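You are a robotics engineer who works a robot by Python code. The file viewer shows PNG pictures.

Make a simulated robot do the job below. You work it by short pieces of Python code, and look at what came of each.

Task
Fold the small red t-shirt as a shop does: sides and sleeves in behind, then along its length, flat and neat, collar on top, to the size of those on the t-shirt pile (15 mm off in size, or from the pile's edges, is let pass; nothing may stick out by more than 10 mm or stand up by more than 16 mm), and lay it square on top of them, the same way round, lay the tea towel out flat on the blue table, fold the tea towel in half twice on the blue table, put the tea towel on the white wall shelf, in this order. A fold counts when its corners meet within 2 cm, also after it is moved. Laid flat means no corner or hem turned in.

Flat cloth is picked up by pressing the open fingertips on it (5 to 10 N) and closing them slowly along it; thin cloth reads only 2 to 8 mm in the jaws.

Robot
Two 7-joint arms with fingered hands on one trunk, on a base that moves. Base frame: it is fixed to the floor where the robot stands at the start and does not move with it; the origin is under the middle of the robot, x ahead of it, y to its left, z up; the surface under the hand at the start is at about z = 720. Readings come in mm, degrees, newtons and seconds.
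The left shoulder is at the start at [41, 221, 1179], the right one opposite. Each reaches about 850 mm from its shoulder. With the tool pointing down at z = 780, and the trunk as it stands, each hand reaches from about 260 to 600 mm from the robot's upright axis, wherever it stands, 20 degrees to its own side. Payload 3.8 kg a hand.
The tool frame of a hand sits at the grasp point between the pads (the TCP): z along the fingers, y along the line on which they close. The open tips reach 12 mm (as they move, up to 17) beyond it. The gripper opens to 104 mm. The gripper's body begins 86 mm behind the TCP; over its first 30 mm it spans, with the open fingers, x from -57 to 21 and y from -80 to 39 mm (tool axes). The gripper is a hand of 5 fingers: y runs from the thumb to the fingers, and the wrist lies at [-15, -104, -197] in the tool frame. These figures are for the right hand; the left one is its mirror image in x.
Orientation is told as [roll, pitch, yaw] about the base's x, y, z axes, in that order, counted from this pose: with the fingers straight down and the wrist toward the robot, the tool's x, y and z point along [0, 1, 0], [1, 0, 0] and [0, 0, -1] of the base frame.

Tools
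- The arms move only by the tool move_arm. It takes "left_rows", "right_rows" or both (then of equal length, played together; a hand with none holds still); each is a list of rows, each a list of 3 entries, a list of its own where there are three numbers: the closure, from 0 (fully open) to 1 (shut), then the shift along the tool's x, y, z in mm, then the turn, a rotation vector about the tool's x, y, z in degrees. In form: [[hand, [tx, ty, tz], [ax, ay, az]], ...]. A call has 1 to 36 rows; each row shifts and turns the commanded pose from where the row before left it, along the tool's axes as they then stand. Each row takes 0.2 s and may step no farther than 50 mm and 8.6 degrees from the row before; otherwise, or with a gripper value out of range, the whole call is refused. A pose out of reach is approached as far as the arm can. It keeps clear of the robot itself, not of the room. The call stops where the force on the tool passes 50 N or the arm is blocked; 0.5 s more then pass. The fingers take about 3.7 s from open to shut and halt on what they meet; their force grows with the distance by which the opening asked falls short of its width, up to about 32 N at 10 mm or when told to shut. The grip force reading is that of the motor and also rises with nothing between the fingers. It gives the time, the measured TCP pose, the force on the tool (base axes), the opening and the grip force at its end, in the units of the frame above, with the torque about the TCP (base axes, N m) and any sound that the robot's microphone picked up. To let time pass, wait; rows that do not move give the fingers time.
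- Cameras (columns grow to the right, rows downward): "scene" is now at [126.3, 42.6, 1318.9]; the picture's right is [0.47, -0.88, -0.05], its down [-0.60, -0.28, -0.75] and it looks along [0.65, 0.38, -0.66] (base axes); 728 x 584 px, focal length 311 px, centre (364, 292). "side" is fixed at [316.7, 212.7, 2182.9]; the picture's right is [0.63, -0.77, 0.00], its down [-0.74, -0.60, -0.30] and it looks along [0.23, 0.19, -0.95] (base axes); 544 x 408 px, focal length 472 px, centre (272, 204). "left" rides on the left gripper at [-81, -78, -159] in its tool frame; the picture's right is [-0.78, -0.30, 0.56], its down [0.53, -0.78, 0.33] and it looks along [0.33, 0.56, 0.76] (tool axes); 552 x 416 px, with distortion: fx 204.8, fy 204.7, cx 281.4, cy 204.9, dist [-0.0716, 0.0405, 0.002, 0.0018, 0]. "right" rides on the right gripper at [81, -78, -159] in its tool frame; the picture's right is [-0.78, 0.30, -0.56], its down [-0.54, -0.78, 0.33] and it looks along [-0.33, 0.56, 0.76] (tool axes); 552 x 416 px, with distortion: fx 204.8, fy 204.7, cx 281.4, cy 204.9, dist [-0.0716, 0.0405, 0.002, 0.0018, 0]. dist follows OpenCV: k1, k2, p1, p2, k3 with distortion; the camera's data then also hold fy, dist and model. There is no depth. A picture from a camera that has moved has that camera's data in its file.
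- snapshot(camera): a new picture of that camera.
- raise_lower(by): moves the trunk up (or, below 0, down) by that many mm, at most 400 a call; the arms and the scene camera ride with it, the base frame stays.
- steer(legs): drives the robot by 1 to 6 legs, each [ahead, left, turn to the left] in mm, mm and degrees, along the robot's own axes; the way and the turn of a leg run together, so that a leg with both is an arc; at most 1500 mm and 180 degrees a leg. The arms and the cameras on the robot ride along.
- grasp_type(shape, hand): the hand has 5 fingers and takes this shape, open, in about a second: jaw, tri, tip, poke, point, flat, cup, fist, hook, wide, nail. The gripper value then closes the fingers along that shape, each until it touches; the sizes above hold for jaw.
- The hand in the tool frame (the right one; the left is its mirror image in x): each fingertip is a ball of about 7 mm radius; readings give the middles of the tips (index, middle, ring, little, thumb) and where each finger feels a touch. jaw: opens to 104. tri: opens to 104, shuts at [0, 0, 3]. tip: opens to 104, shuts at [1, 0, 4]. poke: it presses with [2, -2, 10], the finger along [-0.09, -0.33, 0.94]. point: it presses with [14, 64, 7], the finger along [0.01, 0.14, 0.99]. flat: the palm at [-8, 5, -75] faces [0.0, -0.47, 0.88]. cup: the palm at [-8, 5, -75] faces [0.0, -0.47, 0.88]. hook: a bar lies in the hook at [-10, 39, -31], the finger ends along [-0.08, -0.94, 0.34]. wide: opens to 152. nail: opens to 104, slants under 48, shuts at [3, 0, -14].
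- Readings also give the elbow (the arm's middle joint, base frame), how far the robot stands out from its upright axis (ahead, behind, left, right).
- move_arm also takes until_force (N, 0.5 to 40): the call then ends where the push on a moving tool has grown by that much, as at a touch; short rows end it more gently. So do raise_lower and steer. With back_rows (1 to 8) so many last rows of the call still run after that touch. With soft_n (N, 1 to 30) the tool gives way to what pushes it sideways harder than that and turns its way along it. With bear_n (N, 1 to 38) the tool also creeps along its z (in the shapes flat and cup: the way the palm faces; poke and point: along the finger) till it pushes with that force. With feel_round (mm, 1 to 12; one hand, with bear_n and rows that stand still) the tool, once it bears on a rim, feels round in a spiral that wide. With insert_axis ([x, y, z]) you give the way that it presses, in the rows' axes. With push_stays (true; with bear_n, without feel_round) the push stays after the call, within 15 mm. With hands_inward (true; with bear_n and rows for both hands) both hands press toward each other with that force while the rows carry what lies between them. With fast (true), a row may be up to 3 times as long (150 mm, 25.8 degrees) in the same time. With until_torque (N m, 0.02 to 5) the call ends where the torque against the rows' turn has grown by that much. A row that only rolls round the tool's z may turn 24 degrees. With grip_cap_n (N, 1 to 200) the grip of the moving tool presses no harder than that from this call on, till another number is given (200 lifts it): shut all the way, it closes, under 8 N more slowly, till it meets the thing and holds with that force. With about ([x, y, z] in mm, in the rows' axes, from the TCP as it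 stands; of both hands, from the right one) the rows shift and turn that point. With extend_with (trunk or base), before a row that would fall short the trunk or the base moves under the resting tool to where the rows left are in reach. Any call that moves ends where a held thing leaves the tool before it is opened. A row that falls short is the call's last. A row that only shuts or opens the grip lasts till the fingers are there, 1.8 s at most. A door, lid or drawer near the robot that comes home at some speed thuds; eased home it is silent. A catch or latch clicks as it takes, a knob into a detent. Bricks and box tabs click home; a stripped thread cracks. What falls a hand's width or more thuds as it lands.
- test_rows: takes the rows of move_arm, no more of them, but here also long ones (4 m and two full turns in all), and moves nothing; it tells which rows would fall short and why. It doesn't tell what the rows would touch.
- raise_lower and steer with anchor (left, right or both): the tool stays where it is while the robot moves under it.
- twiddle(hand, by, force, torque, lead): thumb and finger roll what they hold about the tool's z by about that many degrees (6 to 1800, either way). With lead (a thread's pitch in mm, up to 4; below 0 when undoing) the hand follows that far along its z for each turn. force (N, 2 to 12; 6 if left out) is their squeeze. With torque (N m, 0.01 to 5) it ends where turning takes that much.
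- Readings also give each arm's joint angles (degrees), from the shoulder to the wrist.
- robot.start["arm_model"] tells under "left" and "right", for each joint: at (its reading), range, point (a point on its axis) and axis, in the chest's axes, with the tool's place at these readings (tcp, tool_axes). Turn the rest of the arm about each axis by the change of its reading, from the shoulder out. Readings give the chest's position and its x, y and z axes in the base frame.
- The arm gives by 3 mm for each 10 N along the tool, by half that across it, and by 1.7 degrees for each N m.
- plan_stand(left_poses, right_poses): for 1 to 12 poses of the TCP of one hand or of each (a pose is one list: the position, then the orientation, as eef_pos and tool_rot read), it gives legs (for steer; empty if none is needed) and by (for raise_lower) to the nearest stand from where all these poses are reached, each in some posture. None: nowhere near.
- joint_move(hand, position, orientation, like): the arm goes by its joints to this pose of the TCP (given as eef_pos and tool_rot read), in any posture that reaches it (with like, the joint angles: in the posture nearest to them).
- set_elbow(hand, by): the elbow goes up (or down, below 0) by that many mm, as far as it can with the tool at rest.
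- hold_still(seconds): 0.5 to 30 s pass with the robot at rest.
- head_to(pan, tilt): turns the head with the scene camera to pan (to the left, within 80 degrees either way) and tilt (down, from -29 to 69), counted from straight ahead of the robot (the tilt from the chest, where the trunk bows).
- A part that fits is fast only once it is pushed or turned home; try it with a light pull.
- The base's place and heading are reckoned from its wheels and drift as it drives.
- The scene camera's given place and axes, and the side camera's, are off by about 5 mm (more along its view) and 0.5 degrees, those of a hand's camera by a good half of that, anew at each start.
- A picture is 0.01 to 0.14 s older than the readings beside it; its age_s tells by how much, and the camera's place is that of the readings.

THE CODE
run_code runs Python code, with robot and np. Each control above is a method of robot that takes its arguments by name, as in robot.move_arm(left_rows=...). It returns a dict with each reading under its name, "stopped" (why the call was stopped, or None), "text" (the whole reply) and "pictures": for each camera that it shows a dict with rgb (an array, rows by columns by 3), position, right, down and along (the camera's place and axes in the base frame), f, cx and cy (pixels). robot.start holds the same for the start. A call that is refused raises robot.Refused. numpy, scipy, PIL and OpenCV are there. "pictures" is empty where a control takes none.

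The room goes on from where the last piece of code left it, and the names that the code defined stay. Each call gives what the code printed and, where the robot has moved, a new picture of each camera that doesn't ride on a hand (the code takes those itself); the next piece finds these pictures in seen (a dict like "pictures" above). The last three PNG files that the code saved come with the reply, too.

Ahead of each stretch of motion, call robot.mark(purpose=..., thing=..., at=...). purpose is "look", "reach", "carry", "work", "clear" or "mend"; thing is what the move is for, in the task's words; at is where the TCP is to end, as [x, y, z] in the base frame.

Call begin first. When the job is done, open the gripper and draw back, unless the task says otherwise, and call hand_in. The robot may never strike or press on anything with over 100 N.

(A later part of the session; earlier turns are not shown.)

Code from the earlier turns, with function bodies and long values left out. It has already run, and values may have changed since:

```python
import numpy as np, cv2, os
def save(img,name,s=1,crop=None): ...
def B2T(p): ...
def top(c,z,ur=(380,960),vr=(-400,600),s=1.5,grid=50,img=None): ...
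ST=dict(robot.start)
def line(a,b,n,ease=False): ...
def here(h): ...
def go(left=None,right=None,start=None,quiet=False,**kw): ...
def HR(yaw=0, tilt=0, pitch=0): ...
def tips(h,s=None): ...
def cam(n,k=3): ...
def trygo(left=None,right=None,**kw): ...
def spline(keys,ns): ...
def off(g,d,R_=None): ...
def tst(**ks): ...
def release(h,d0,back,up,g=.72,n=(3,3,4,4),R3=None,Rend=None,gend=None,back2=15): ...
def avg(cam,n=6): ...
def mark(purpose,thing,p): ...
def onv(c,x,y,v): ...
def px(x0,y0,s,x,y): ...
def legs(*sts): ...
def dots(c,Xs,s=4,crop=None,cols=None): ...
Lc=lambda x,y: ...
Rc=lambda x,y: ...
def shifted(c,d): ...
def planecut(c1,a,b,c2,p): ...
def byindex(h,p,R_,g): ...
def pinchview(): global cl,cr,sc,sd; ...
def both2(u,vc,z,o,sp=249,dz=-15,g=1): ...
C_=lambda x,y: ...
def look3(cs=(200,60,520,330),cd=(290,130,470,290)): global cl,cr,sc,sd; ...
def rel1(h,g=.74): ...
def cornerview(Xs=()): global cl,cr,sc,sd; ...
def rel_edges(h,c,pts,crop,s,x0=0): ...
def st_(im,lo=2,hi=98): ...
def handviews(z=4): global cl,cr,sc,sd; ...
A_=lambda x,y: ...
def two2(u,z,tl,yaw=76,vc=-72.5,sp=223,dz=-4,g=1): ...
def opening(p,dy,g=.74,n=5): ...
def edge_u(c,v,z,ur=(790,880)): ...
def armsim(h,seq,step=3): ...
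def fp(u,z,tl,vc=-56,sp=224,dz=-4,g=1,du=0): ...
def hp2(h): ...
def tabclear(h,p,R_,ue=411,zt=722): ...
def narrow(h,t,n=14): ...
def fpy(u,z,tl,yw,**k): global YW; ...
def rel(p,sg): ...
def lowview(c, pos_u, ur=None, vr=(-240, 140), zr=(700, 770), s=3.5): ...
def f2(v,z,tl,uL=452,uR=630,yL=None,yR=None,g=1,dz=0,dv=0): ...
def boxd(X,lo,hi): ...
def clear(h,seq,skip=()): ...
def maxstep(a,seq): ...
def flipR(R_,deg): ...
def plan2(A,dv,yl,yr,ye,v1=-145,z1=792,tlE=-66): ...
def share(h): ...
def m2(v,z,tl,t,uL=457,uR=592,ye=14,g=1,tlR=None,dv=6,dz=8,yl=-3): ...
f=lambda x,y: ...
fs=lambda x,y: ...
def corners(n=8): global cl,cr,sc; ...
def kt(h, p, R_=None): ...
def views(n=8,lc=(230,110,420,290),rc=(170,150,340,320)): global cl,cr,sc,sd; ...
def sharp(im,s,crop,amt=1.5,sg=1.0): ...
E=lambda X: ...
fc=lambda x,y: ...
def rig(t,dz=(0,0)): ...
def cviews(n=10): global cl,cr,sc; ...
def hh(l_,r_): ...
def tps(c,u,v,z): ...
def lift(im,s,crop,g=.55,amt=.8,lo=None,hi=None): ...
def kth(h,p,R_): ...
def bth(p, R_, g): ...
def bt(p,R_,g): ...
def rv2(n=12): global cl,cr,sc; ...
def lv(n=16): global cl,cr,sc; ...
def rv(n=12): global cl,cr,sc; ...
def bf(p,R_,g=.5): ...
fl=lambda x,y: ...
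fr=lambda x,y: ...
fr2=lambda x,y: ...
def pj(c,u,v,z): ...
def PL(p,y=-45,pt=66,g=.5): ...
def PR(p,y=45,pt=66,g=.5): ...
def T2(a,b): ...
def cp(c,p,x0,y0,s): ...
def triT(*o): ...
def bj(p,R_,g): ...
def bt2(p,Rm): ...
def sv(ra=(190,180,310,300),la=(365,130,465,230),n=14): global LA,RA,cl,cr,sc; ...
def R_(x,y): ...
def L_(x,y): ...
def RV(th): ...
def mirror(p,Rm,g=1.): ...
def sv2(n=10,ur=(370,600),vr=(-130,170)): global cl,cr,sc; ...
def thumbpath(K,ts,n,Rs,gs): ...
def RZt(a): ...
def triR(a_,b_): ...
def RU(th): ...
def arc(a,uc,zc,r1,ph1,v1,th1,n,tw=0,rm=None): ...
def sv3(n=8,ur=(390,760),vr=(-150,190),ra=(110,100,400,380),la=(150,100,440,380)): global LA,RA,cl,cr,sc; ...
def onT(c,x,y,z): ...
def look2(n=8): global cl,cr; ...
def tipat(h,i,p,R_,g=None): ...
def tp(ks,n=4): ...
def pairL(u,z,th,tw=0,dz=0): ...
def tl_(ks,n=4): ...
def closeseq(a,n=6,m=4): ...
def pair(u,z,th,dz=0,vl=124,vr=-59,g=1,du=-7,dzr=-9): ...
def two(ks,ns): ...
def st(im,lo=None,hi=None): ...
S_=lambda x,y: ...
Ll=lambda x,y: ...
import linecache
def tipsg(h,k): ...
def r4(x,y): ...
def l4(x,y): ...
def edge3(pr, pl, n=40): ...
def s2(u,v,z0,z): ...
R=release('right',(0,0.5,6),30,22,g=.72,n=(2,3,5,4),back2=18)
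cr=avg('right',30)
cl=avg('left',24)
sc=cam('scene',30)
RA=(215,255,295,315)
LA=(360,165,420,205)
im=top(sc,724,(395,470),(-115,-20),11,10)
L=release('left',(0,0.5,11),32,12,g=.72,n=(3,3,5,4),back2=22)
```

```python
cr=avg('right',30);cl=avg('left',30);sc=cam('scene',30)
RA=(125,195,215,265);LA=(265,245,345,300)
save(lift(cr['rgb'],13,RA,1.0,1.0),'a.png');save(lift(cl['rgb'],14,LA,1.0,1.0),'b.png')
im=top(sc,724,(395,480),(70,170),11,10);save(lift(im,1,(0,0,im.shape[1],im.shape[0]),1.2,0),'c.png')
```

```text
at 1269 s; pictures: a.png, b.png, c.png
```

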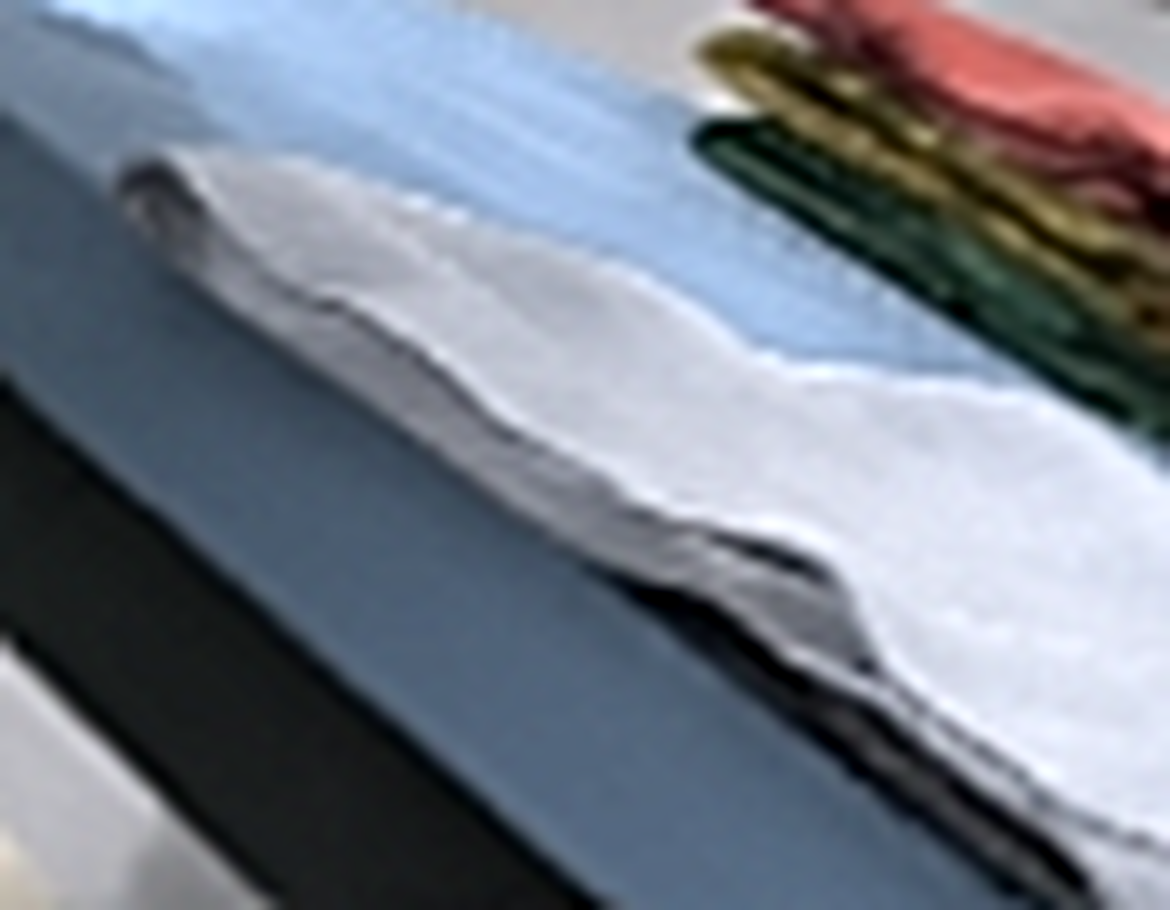

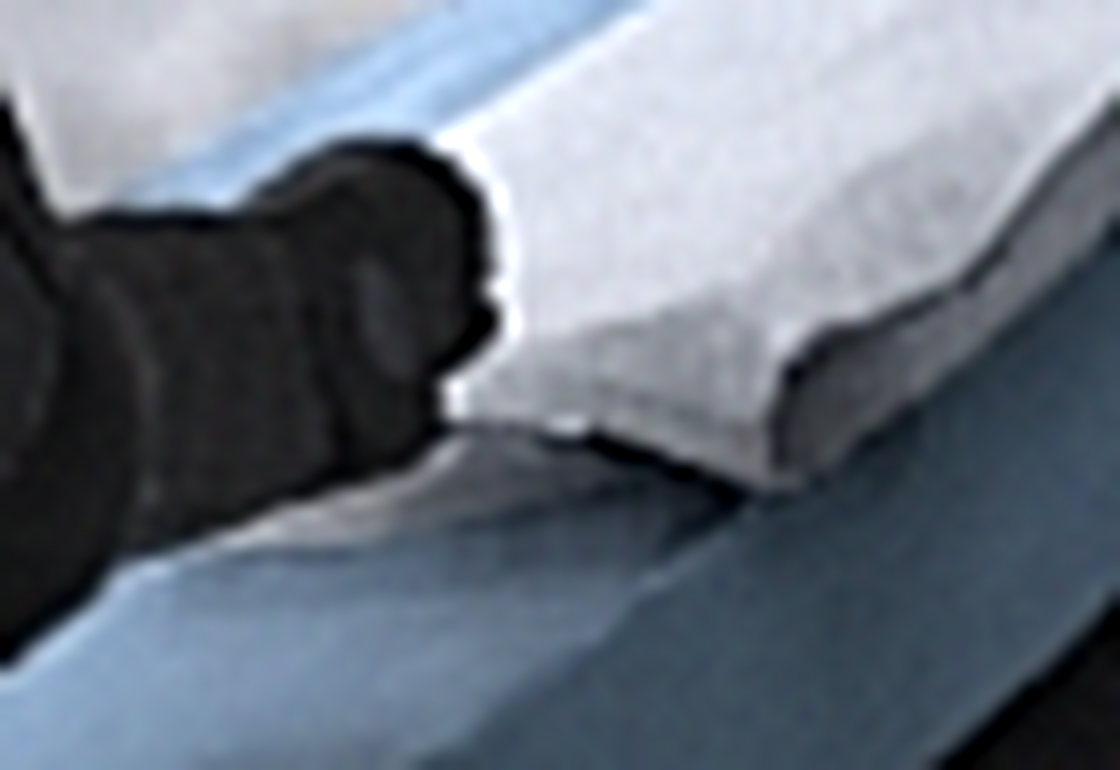

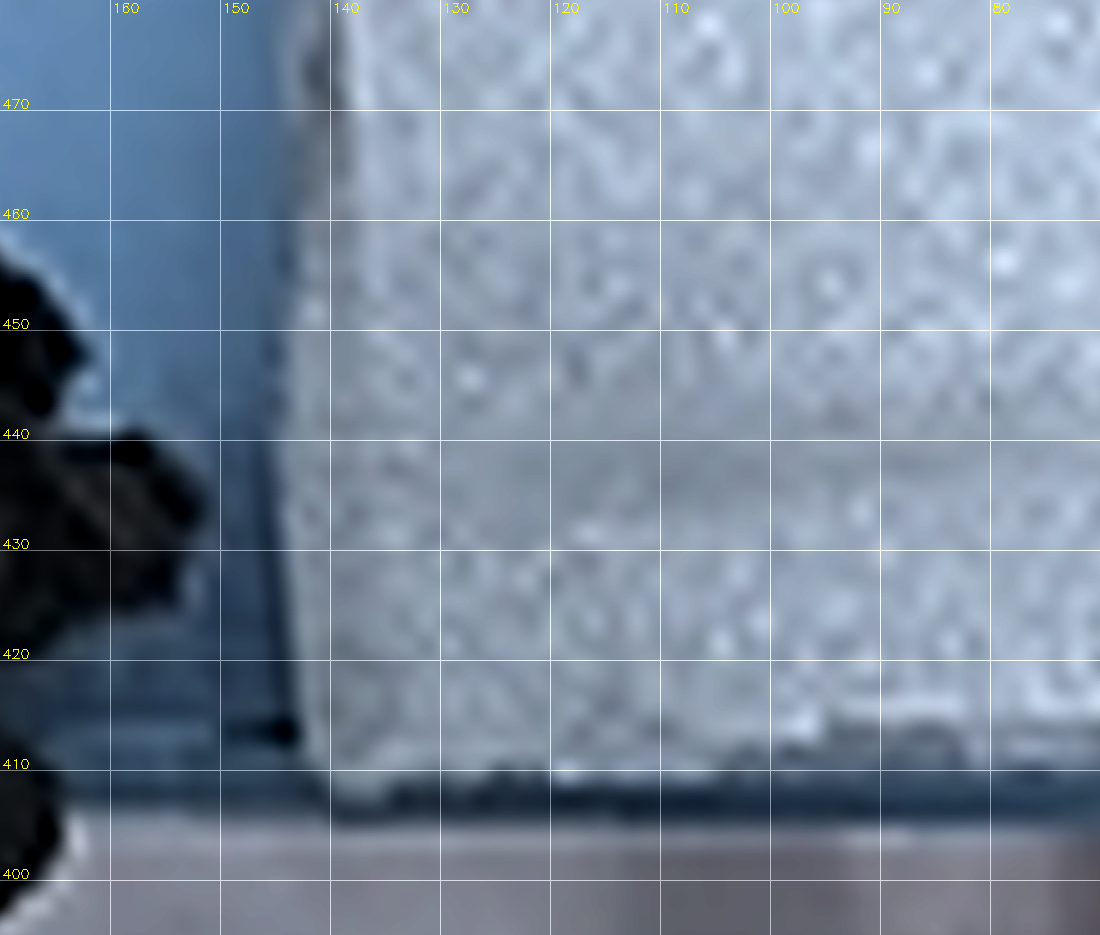

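```python
cl=avg('left',60)
im=np.asarray(cl['rgb'],float)[268:292,285:330]
g=im.mean(2);b=(im[...,0]/np.maximum(im[...,2],1))
o=np.clip((g-10)/55,0,1)*255;o2=np.clip((b-.5)/.6,0,1)*255
o=cv2.resize(np.vstack([o,o2]).astype(np.float32),None,fx=24,fy=24,interpolation=cv2.INTER_CUBIC)
save(np.clip(np.dstack([o]*3),0,255).astype(np.uint8),'a.png')
def l14(x,y): return (cl,*px(265,245,14,x,y))
for n,(x,y) in dict(apexb=(770,490),apext=(790,340),edge=(740,500),b1=(590,480),b2=(640,475),b0=(450,520)).items(): print(n,onv(*l14(x,y),140).round(1))
print(B2T(cl['position']).round(1))
```

```text
apexb [413.5 140.  726.3]
apext [401.2 140.  737.1]
edge [418.  140.  725.8]
b1 [437.  140.  728.7]
b2 [429.4 140.  728.6]
b0 [463.3 140.  726.6]
[228.2 251.  781.3]
at 1269 s; pictures: a.png
```

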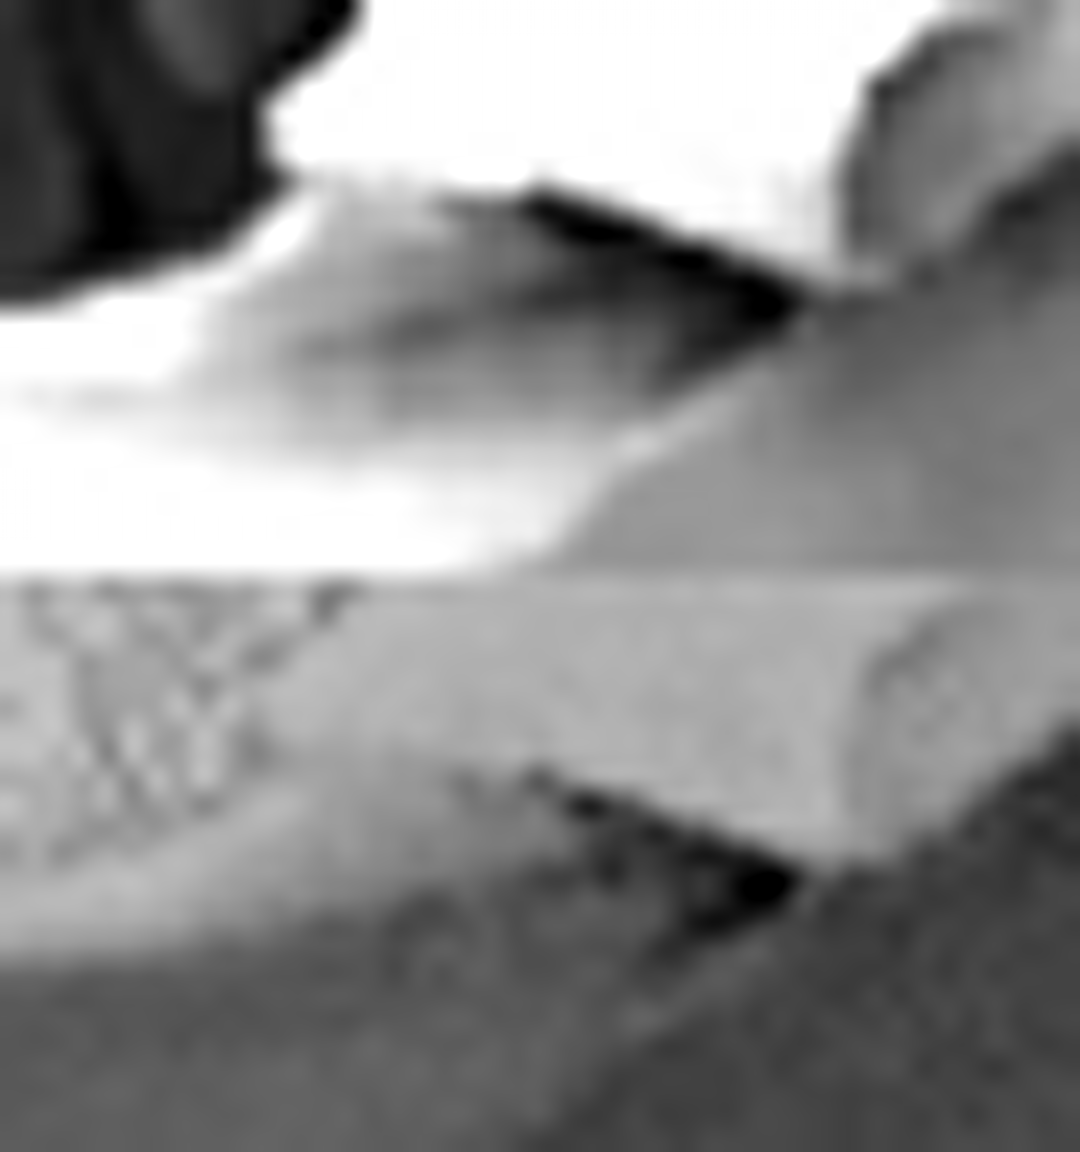

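```python
def hpts(h,k):
    P=hp2(h).copy();g=k[2];w=np.interp(g,[0,.08,.15,.72,.78,1],[99,95.5,88,29,23,0]);s=1 if h=='right' else -1
    P[0,1]+=w/2;P[1,1]-=w/2;P[2,1]+=w/3;P[5,1]+=w/3;P[6,1]-=w/3
    ex=np.array([[-28*s,8+w/2,0,8],[-43*s,8+w/2,-15,8],[-20*s,20,-90,25],[-20*s,-10,-110,30]])
    P=np.vstack([P,ex]);return k[0]+P[:,:3]@k[1].T,P[:,3]
def hh(kl,kr):
    A,ra=hpts('left',kl);B,rb=hpts('right',kr);D=np.linalg.norm(A[:,None]-B[None],axis=2)-ra[:,None]-rb[None];i,j=np.unravel_index(D.argmin(),D.shape);return round(D.min()),int(i),int(j)
kl=bj((422,127,733),HR(-55,0,64),.72)
for yaw in (38,50,62,75):
  for p in (12,18):
    Rt=HR(yaw,0,p);kr=bj((535,123,730),Rt,.5);kr2=bj((556,123,728),Rt,.5)
    print(yaw,p,hh(kl,kr),clear('right',[kr,kr2]),tst(right=[bj((450,-20,790),HR(45,0,40),.6),bj((544,123,760),Rt,.5),kr,kr2])[:150])
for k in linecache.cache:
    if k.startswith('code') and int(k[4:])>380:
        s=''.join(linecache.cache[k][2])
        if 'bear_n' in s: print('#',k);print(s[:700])
```

```text
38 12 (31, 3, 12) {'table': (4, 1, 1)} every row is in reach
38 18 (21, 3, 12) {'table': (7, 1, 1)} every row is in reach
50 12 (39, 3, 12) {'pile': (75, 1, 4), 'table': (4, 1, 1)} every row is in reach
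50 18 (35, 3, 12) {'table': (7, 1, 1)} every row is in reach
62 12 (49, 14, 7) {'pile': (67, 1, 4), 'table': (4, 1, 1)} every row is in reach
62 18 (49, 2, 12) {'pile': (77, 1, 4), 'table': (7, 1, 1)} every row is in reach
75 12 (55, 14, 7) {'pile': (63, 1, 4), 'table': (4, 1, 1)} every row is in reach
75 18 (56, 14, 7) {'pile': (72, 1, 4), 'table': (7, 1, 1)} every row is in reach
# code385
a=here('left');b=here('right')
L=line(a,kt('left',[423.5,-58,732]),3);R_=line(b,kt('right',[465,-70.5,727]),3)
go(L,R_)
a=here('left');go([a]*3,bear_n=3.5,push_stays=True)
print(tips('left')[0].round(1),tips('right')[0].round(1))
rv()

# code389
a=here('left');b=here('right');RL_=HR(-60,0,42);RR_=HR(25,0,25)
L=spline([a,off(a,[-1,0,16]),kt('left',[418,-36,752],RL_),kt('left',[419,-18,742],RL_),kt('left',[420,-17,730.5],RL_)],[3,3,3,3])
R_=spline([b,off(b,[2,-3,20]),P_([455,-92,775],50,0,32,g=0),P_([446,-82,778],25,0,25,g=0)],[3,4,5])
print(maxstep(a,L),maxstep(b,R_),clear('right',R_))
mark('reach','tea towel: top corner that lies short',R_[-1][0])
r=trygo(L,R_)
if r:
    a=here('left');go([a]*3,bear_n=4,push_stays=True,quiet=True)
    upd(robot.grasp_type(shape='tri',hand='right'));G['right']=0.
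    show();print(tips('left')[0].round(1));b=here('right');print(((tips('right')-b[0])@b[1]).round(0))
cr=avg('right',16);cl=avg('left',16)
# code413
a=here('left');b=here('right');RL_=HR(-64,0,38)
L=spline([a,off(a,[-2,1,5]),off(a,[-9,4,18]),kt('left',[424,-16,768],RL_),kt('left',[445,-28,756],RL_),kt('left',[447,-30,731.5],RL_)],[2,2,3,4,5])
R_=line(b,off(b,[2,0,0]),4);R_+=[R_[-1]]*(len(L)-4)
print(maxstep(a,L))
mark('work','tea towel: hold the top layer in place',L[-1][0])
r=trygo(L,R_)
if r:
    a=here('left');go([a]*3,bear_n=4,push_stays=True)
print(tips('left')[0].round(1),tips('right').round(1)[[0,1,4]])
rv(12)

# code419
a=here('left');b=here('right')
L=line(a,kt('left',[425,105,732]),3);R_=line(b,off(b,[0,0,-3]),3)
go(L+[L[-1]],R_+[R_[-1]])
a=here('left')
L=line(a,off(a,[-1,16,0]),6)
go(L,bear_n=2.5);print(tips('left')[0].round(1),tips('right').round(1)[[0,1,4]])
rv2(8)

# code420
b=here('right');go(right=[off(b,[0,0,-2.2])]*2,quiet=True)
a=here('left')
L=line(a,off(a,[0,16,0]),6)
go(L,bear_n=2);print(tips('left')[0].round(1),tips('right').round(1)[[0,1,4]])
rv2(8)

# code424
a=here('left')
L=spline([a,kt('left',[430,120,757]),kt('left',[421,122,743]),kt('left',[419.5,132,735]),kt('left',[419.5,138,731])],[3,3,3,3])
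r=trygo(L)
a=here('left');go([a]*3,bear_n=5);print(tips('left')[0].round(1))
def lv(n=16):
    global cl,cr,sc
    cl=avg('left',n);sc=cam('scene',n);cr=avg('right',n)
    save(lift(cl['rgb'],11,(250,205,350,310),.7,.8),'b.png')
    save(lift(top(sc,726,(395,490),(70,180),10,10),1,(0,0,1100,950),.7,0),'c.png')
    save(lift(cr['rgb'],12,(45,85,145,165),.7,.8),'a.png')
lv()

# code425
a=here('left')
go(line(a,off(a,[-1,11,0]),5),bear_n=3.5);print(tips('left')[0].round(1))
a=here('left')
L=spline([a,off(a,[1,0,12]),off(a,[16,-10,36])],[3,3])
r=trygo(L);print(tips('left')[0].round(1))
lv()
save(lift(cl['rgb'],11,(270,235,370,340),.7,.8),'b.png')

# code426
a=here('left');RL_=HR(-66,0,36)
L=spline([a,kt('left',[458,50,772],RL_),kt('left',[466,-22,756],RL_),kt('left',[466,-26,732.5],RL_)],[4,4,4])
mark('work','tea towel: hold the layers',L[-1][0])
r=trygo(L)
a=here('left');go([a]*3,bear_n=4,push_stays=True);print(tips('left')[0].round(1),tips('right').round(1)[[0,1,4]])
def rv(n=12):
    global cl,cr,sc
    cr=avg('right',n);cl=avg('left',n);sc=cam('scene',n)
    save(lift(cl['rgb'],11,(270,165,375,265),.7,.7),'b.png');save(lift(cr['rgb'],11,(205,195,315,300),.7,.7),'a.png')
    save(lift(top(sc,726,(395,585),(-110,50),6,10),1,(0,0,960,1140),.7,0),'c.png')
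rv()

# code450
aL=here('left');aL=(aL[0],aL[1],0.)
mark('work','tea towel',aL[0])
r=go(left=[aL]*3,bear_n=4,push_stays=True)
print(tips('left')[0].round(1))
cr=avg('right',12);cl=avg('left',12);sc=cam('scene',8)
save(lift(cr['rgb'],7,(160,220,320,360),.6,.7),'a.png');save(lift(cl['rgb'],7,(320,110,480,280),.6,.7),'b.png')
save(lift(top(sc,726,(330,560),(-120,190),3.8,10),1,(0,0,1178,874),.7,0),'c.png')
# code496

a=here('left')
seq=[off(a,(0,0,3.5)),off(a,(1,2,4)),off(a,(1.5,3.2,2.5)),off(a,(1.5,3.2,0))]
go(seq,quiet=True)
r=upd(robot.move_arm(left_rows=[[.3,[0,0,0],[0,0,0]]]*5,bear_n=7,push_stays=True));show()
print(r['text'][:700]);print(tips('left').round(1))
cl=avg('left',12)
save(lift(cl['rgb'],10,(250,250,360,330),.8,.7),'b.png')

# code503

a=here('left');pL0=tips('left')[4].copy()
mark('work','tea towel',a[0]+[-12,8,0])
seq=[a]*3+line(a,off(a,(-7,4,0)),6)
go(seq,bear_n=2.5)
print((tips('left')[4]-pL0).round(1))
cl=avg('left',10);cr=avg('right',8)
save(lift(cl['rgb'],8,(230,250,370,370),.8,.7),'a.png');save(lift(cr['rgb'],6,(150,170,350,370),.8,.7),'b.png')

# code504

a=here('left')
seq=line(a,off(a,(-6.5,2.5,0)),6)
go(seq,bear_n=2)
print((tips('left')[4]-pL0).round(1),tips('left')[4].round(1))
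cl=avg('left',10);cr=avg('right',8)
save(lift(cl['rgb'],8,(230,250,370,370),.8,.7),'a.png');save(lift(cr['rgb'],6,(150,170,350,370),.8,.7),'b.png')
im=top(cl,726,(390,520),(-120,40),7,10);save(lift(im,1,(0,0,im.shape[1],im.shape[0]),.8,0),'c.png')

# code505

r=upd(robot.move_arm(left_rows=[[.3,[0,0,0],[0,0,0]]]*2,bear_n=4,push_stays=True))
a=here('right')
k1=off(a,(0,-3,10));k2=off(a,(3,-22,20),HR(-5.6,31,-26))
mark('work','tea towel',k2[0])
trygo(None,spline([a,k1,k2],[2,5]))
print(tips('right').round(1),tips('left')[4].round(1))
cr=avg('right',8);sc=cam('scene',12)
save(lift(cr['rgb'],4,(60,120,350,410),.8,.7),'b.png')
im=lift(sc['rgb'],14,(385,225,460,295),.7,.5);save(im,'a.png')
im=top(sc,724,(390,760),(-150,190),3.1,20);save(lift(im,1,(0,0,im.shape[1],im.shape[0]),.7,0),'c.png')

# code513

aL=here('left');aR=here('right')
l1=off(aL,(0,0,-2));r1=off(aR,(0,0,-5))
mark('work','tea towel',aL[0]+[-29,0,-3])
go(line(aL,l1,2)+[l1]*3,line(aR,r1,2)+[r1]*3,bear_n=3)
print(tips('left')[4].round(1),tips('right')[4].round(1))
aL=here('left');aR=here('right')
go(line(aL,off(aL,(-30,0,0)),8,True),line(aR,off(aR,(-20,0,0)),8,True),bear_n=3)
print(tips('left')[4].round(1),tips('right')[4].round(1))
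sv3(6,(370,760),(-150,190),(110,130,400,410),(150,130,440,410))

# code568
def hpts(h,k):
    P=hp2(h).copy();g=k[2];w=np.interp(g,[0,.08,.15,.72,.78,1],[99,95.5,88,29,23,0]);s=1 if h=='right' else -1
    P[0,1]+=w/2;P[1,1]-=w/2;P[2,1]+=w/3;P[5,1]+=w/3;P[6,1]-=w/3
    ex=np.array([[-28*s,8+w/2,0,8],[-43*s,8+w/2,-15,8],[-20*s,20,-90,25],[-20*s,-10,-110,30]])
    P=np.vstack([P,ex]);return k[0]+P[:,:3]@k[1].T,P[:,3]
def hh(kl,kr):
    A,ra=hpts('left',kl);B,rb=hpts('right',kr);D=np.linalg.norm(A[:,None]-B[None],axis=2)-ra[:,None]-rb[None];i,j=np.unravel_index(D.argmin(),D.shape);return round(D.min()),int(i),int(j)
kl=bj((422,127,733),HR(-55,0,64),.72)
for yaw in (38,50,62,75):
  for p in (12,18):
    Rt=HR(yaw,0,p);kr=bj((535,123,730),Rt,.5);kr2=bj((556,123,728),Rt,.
at 1269 s; pictures: scene, side
```

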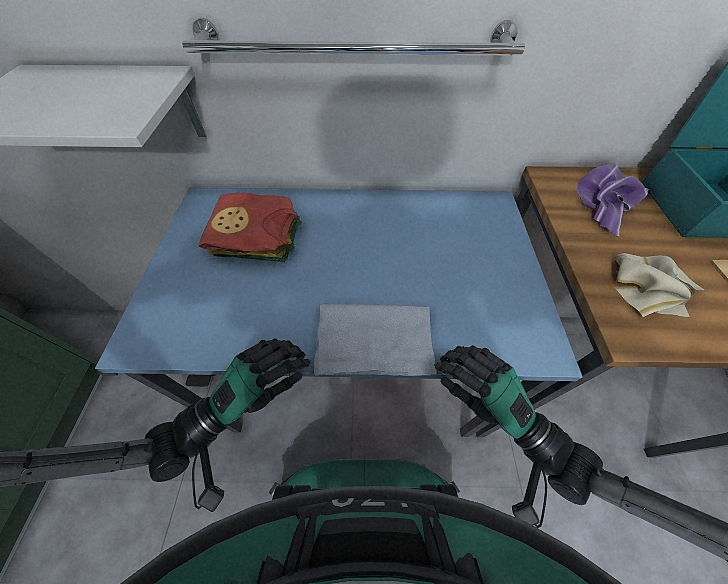

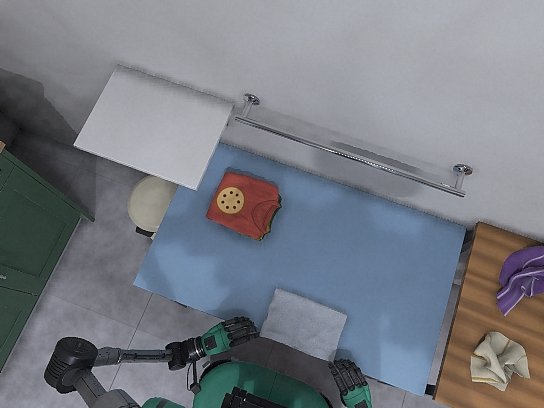

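```python
Rt=HR(58,0,18);aR=here('right')
kr=bj((541,121,752),Rt,.55)
R=spline([aR,bj((440,-30,775),HR(48,0,45),.66),bj((520,90,768),HR(56,0,24),.58),kr],[5,6,4])
print(maxstep(aR,R),clear('right',R),min(hh(here('left'),k) for k in R))
mark('reach','tea towel',kr[0]-[0,0,24])
r=trygo(right=R);print(tips('right').round(1))
cr=avg('right',12);cl=avg('left',12);sc=cam('scene',8)
save(lift(cr['rgb'],3,(100,120,460,416),.7,.7),'a.png');save(lift(cl['rgb'],4,(150,100,440,380),.7,.7),'b.png')
```

```text
(np.float64(29.9), np.float64(3.8)) {'table': (30, 14, 1)} (75, 2, 12)
t 1272.1 stopped None
  left T [401.7 162.  776.4] rpyT [ -4.6 -63.2 -47.7] F [ 1.2 -2.3  0.7] w 30.0 gf 0.0 q [  37.   62. -103.  100.   52.   64.  -11.] elb [ 197.  517. 1043.]
  right T [556.3 143.9 763.9] rpyT [  0.  -17.9  57.9] F [-0.6 -0.3  0.4] w 46.0 gf 0.1 q [ 35.  21. -58.  91.  41. -35.  -7.] elb [ 276. -254.  945.]
[[567.1 172.4 769.7]
 [581.5 163.  769.5]
 [595.8 153.6 772.8]
 [608.  145.2 785.6]
 [541.4 120.1 751.4]]
at 1272 s; pictures: scene, side, a.png, b.png
```

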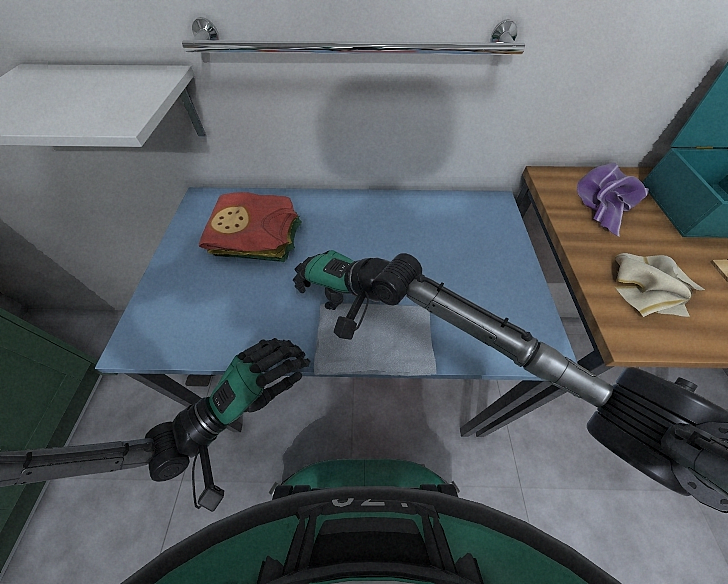

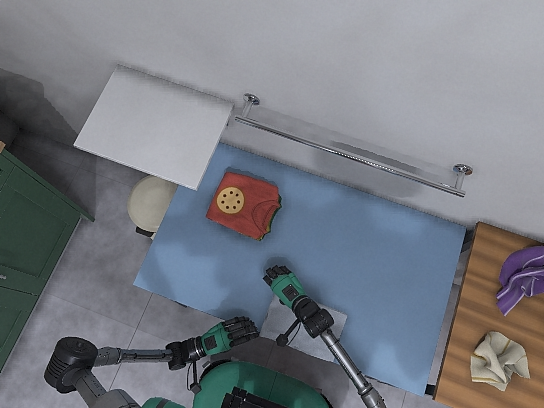

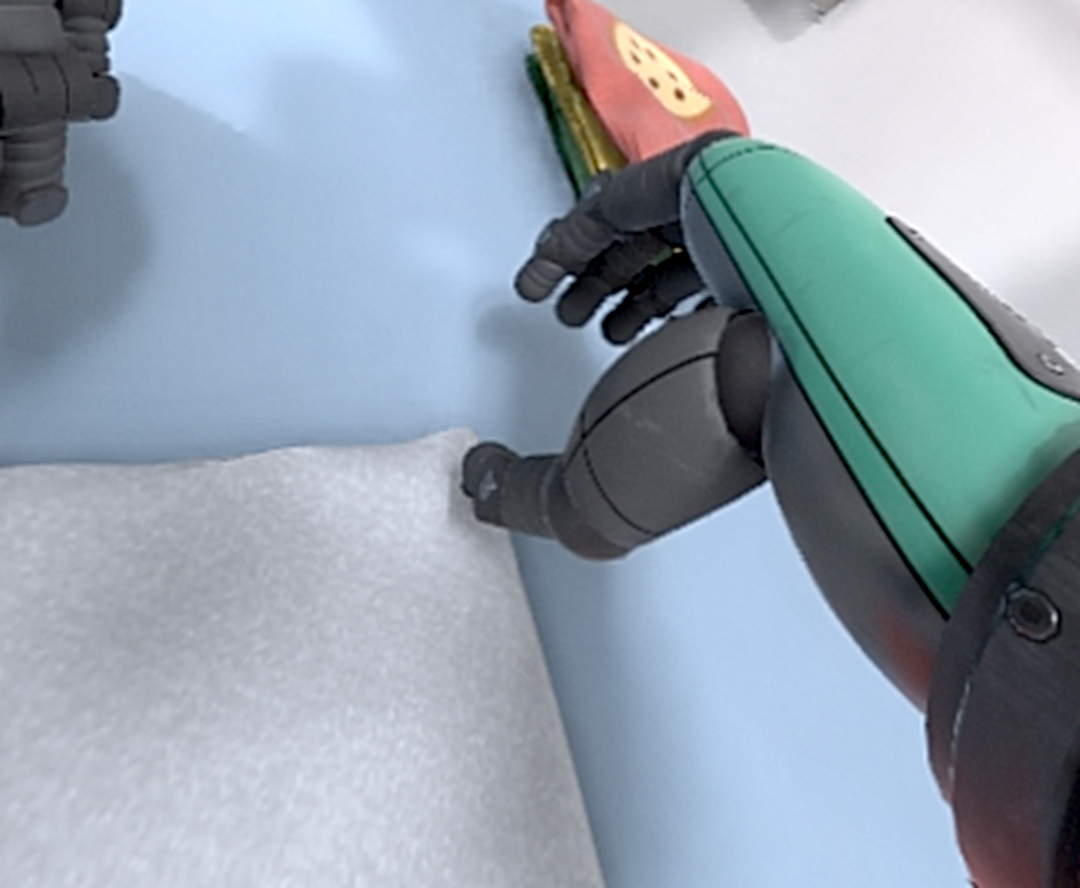

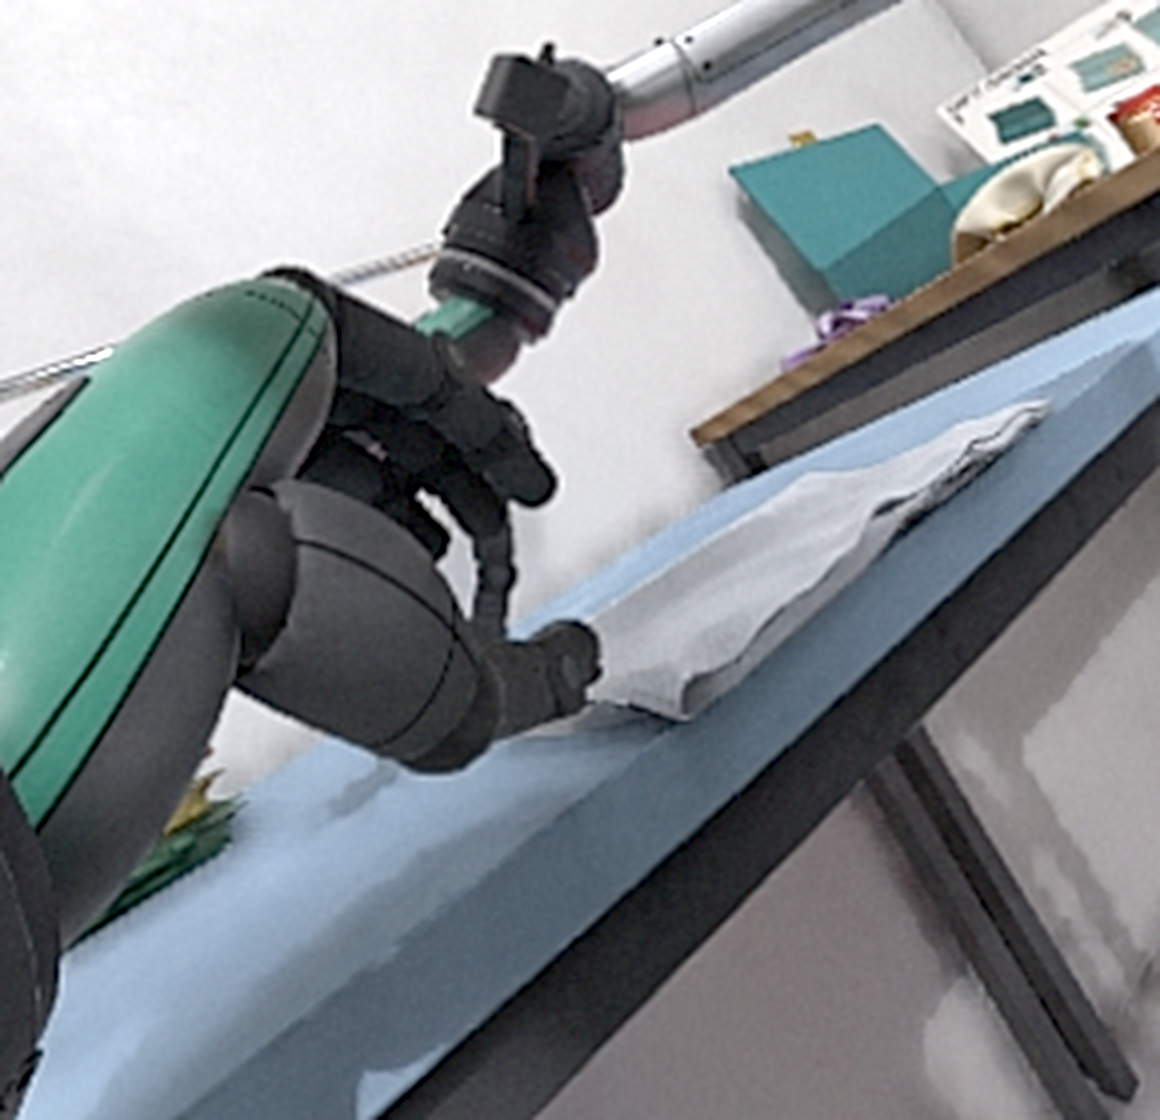

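```python
sc=cam('scene',24);sd=cam('side',16)
save(lift(sc['rgb'],14,(295,270,375,335),.8,.6),'a.png')
im=top(cr,728,(400,600),(0,180),5.5,10);save(lift(im,1,(0,0,im.shape[1],im.shape[0]),1.1,0),'b.png')
im=top(sc,724,(395,470),(-115,-20),11,10);save(lift(im,1,(0,0,im.shape[1],im.shape[0]),1.2,0),'c.png')
c3=(cr,*px(100,120,3,470,429))
for z in (720,724,728,732,736):print(z,onT(*c3,z),s2(563,143,724,z))
```

```text
720 [560.6 141.2 720. ] [565.5 143.7 720. ]
724 [557.4 139.8 724. ] [563. 143. 724.]
728 [554.2 138.4 728. ] [560.5 142.3 728. ]
732 [551. 137. 732.] [558.1 141.7 732. ]
736 [547.7 135.6 736. ] [555.6 141.  736. ]
at 1272 s; pictures: a.png, b.png, c.png
```

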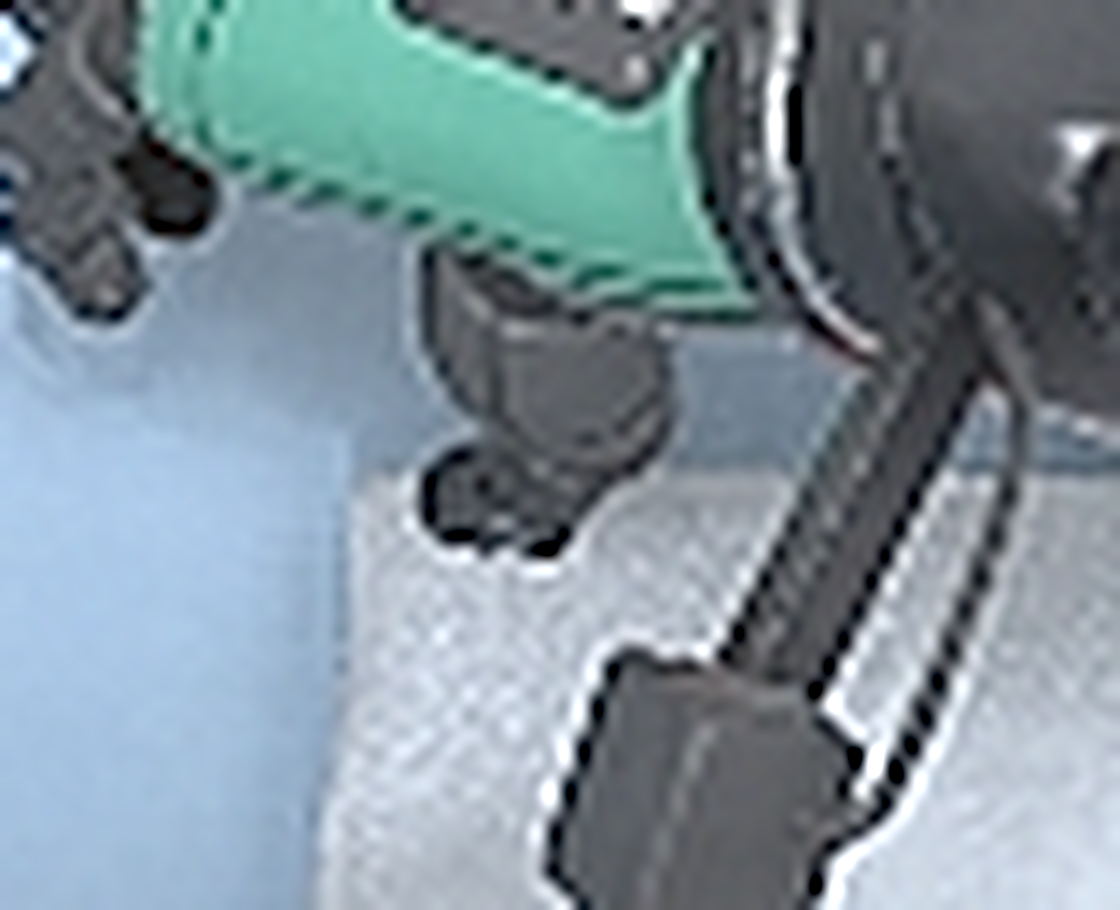

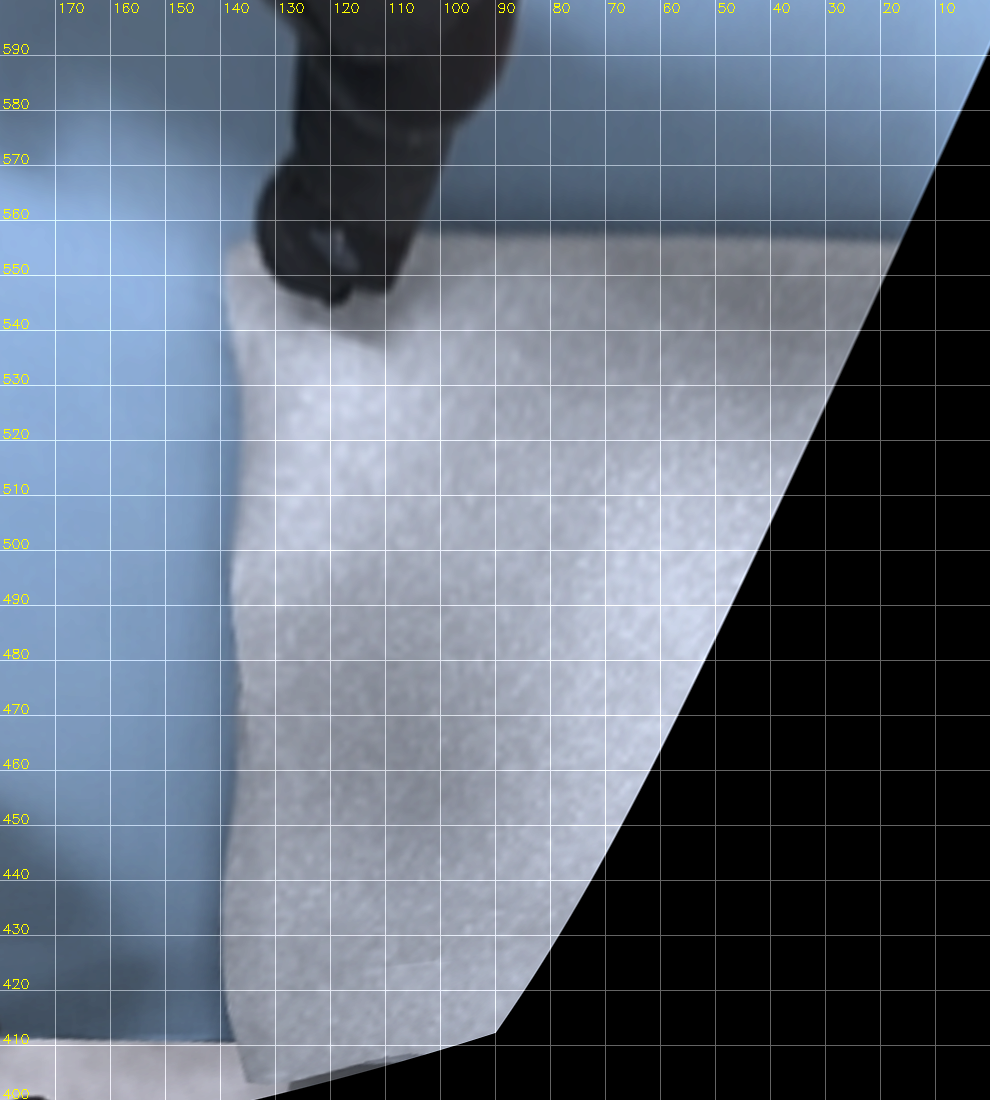

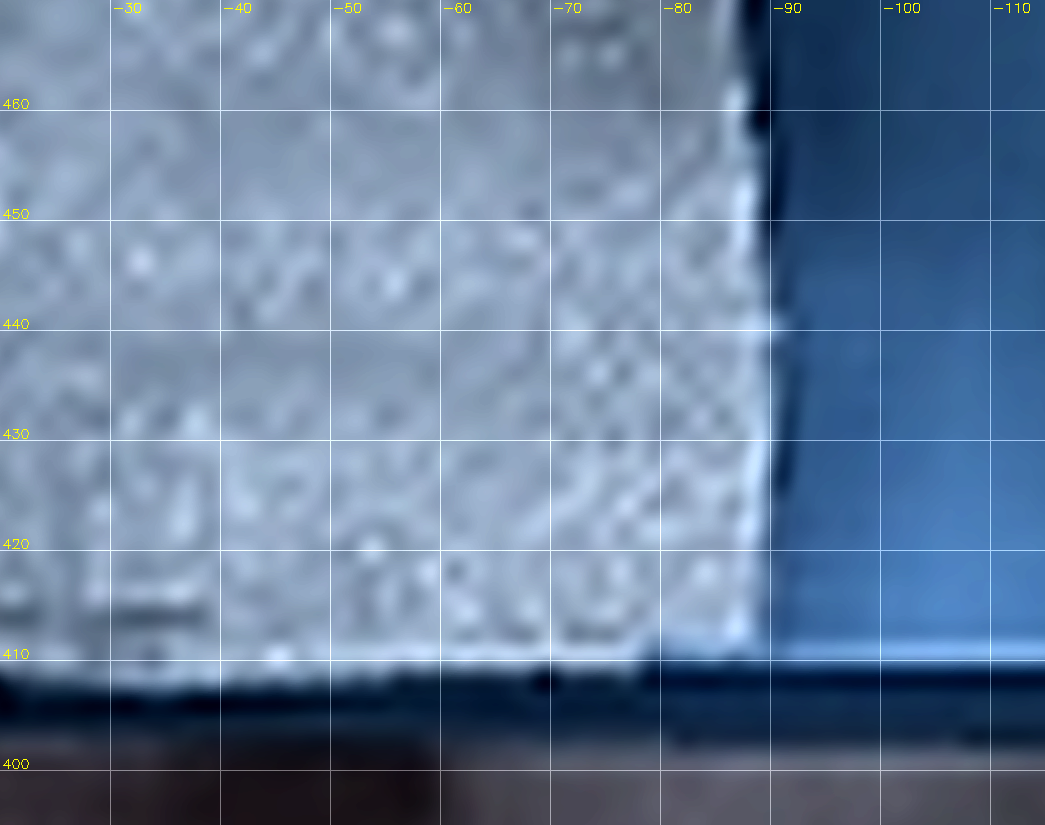

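```python
aR=here('right')
k1=tipat('right',4,(539.5,121,741),Rt);k2=tipat('right',4,(542.5,121,730),Rt)
mark('work','tea towel',k2[0]+[-9,0,-2])
go(right=spline([aR,k1,k2],[2,3]),quiet=True)
go(right=[k2]*3,bear_n=2.5,quiet=True);print(tips('right')[4].round(1),B2T(ST['right_force']).round(1))
aR=here('right');go(right=line(aR,off(aR,(-9,0,0)),4,True),bear_n=2.5);print(tips('right')[4].round(1))
def vw(n=12):
    global cr,cl,sc,LA
    cr=avg('right',n);cl=avg('left',n);sc=cam('scene',n);LA=(230,220,370,330)
    im=top(cr,724,(390,600),(20,180),5.3,10);save(lift(im,1,(0,0,im.shape[1],im.shape[0]),1.0,0),'a.png')
    save(lift(cl['rgb'],8,LA,.8,.8),'b.png')
    im=top(sc,724,(370,600),(-130,180),3.8,20);save(lift(im,1,(0,0,im.shape[1],im.shape[0]),.7,0),'c.png')
vw()
```

```text
[542.7 121.4 728.8] [-0.4  0.1  0.2]
t 1275.4 stopped None
  left T [401.6 162.  776.4] rpyT [ -4.6 -63.2 -47.7] F [ 0.9 -2.3  1. ] w 30.0 gf 0.1 q [  37.   62. -103.  100.   52.   64.  -11.] elb [ 197.  517. 1043.]
  right T [549.2 145.9 738.7] rpyT [  0.2 -18.3  58.3] F [-0.  -0.1  1.4] w 46.0 gf 0.0 q [ 33.  21. -60.  88.  42. -31. -10.] elb [ 271. -251.  941.]
[534.4 122.1 726. ]
at 1275 s; pictures: scene, side, a.png, b.png, c.png
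```

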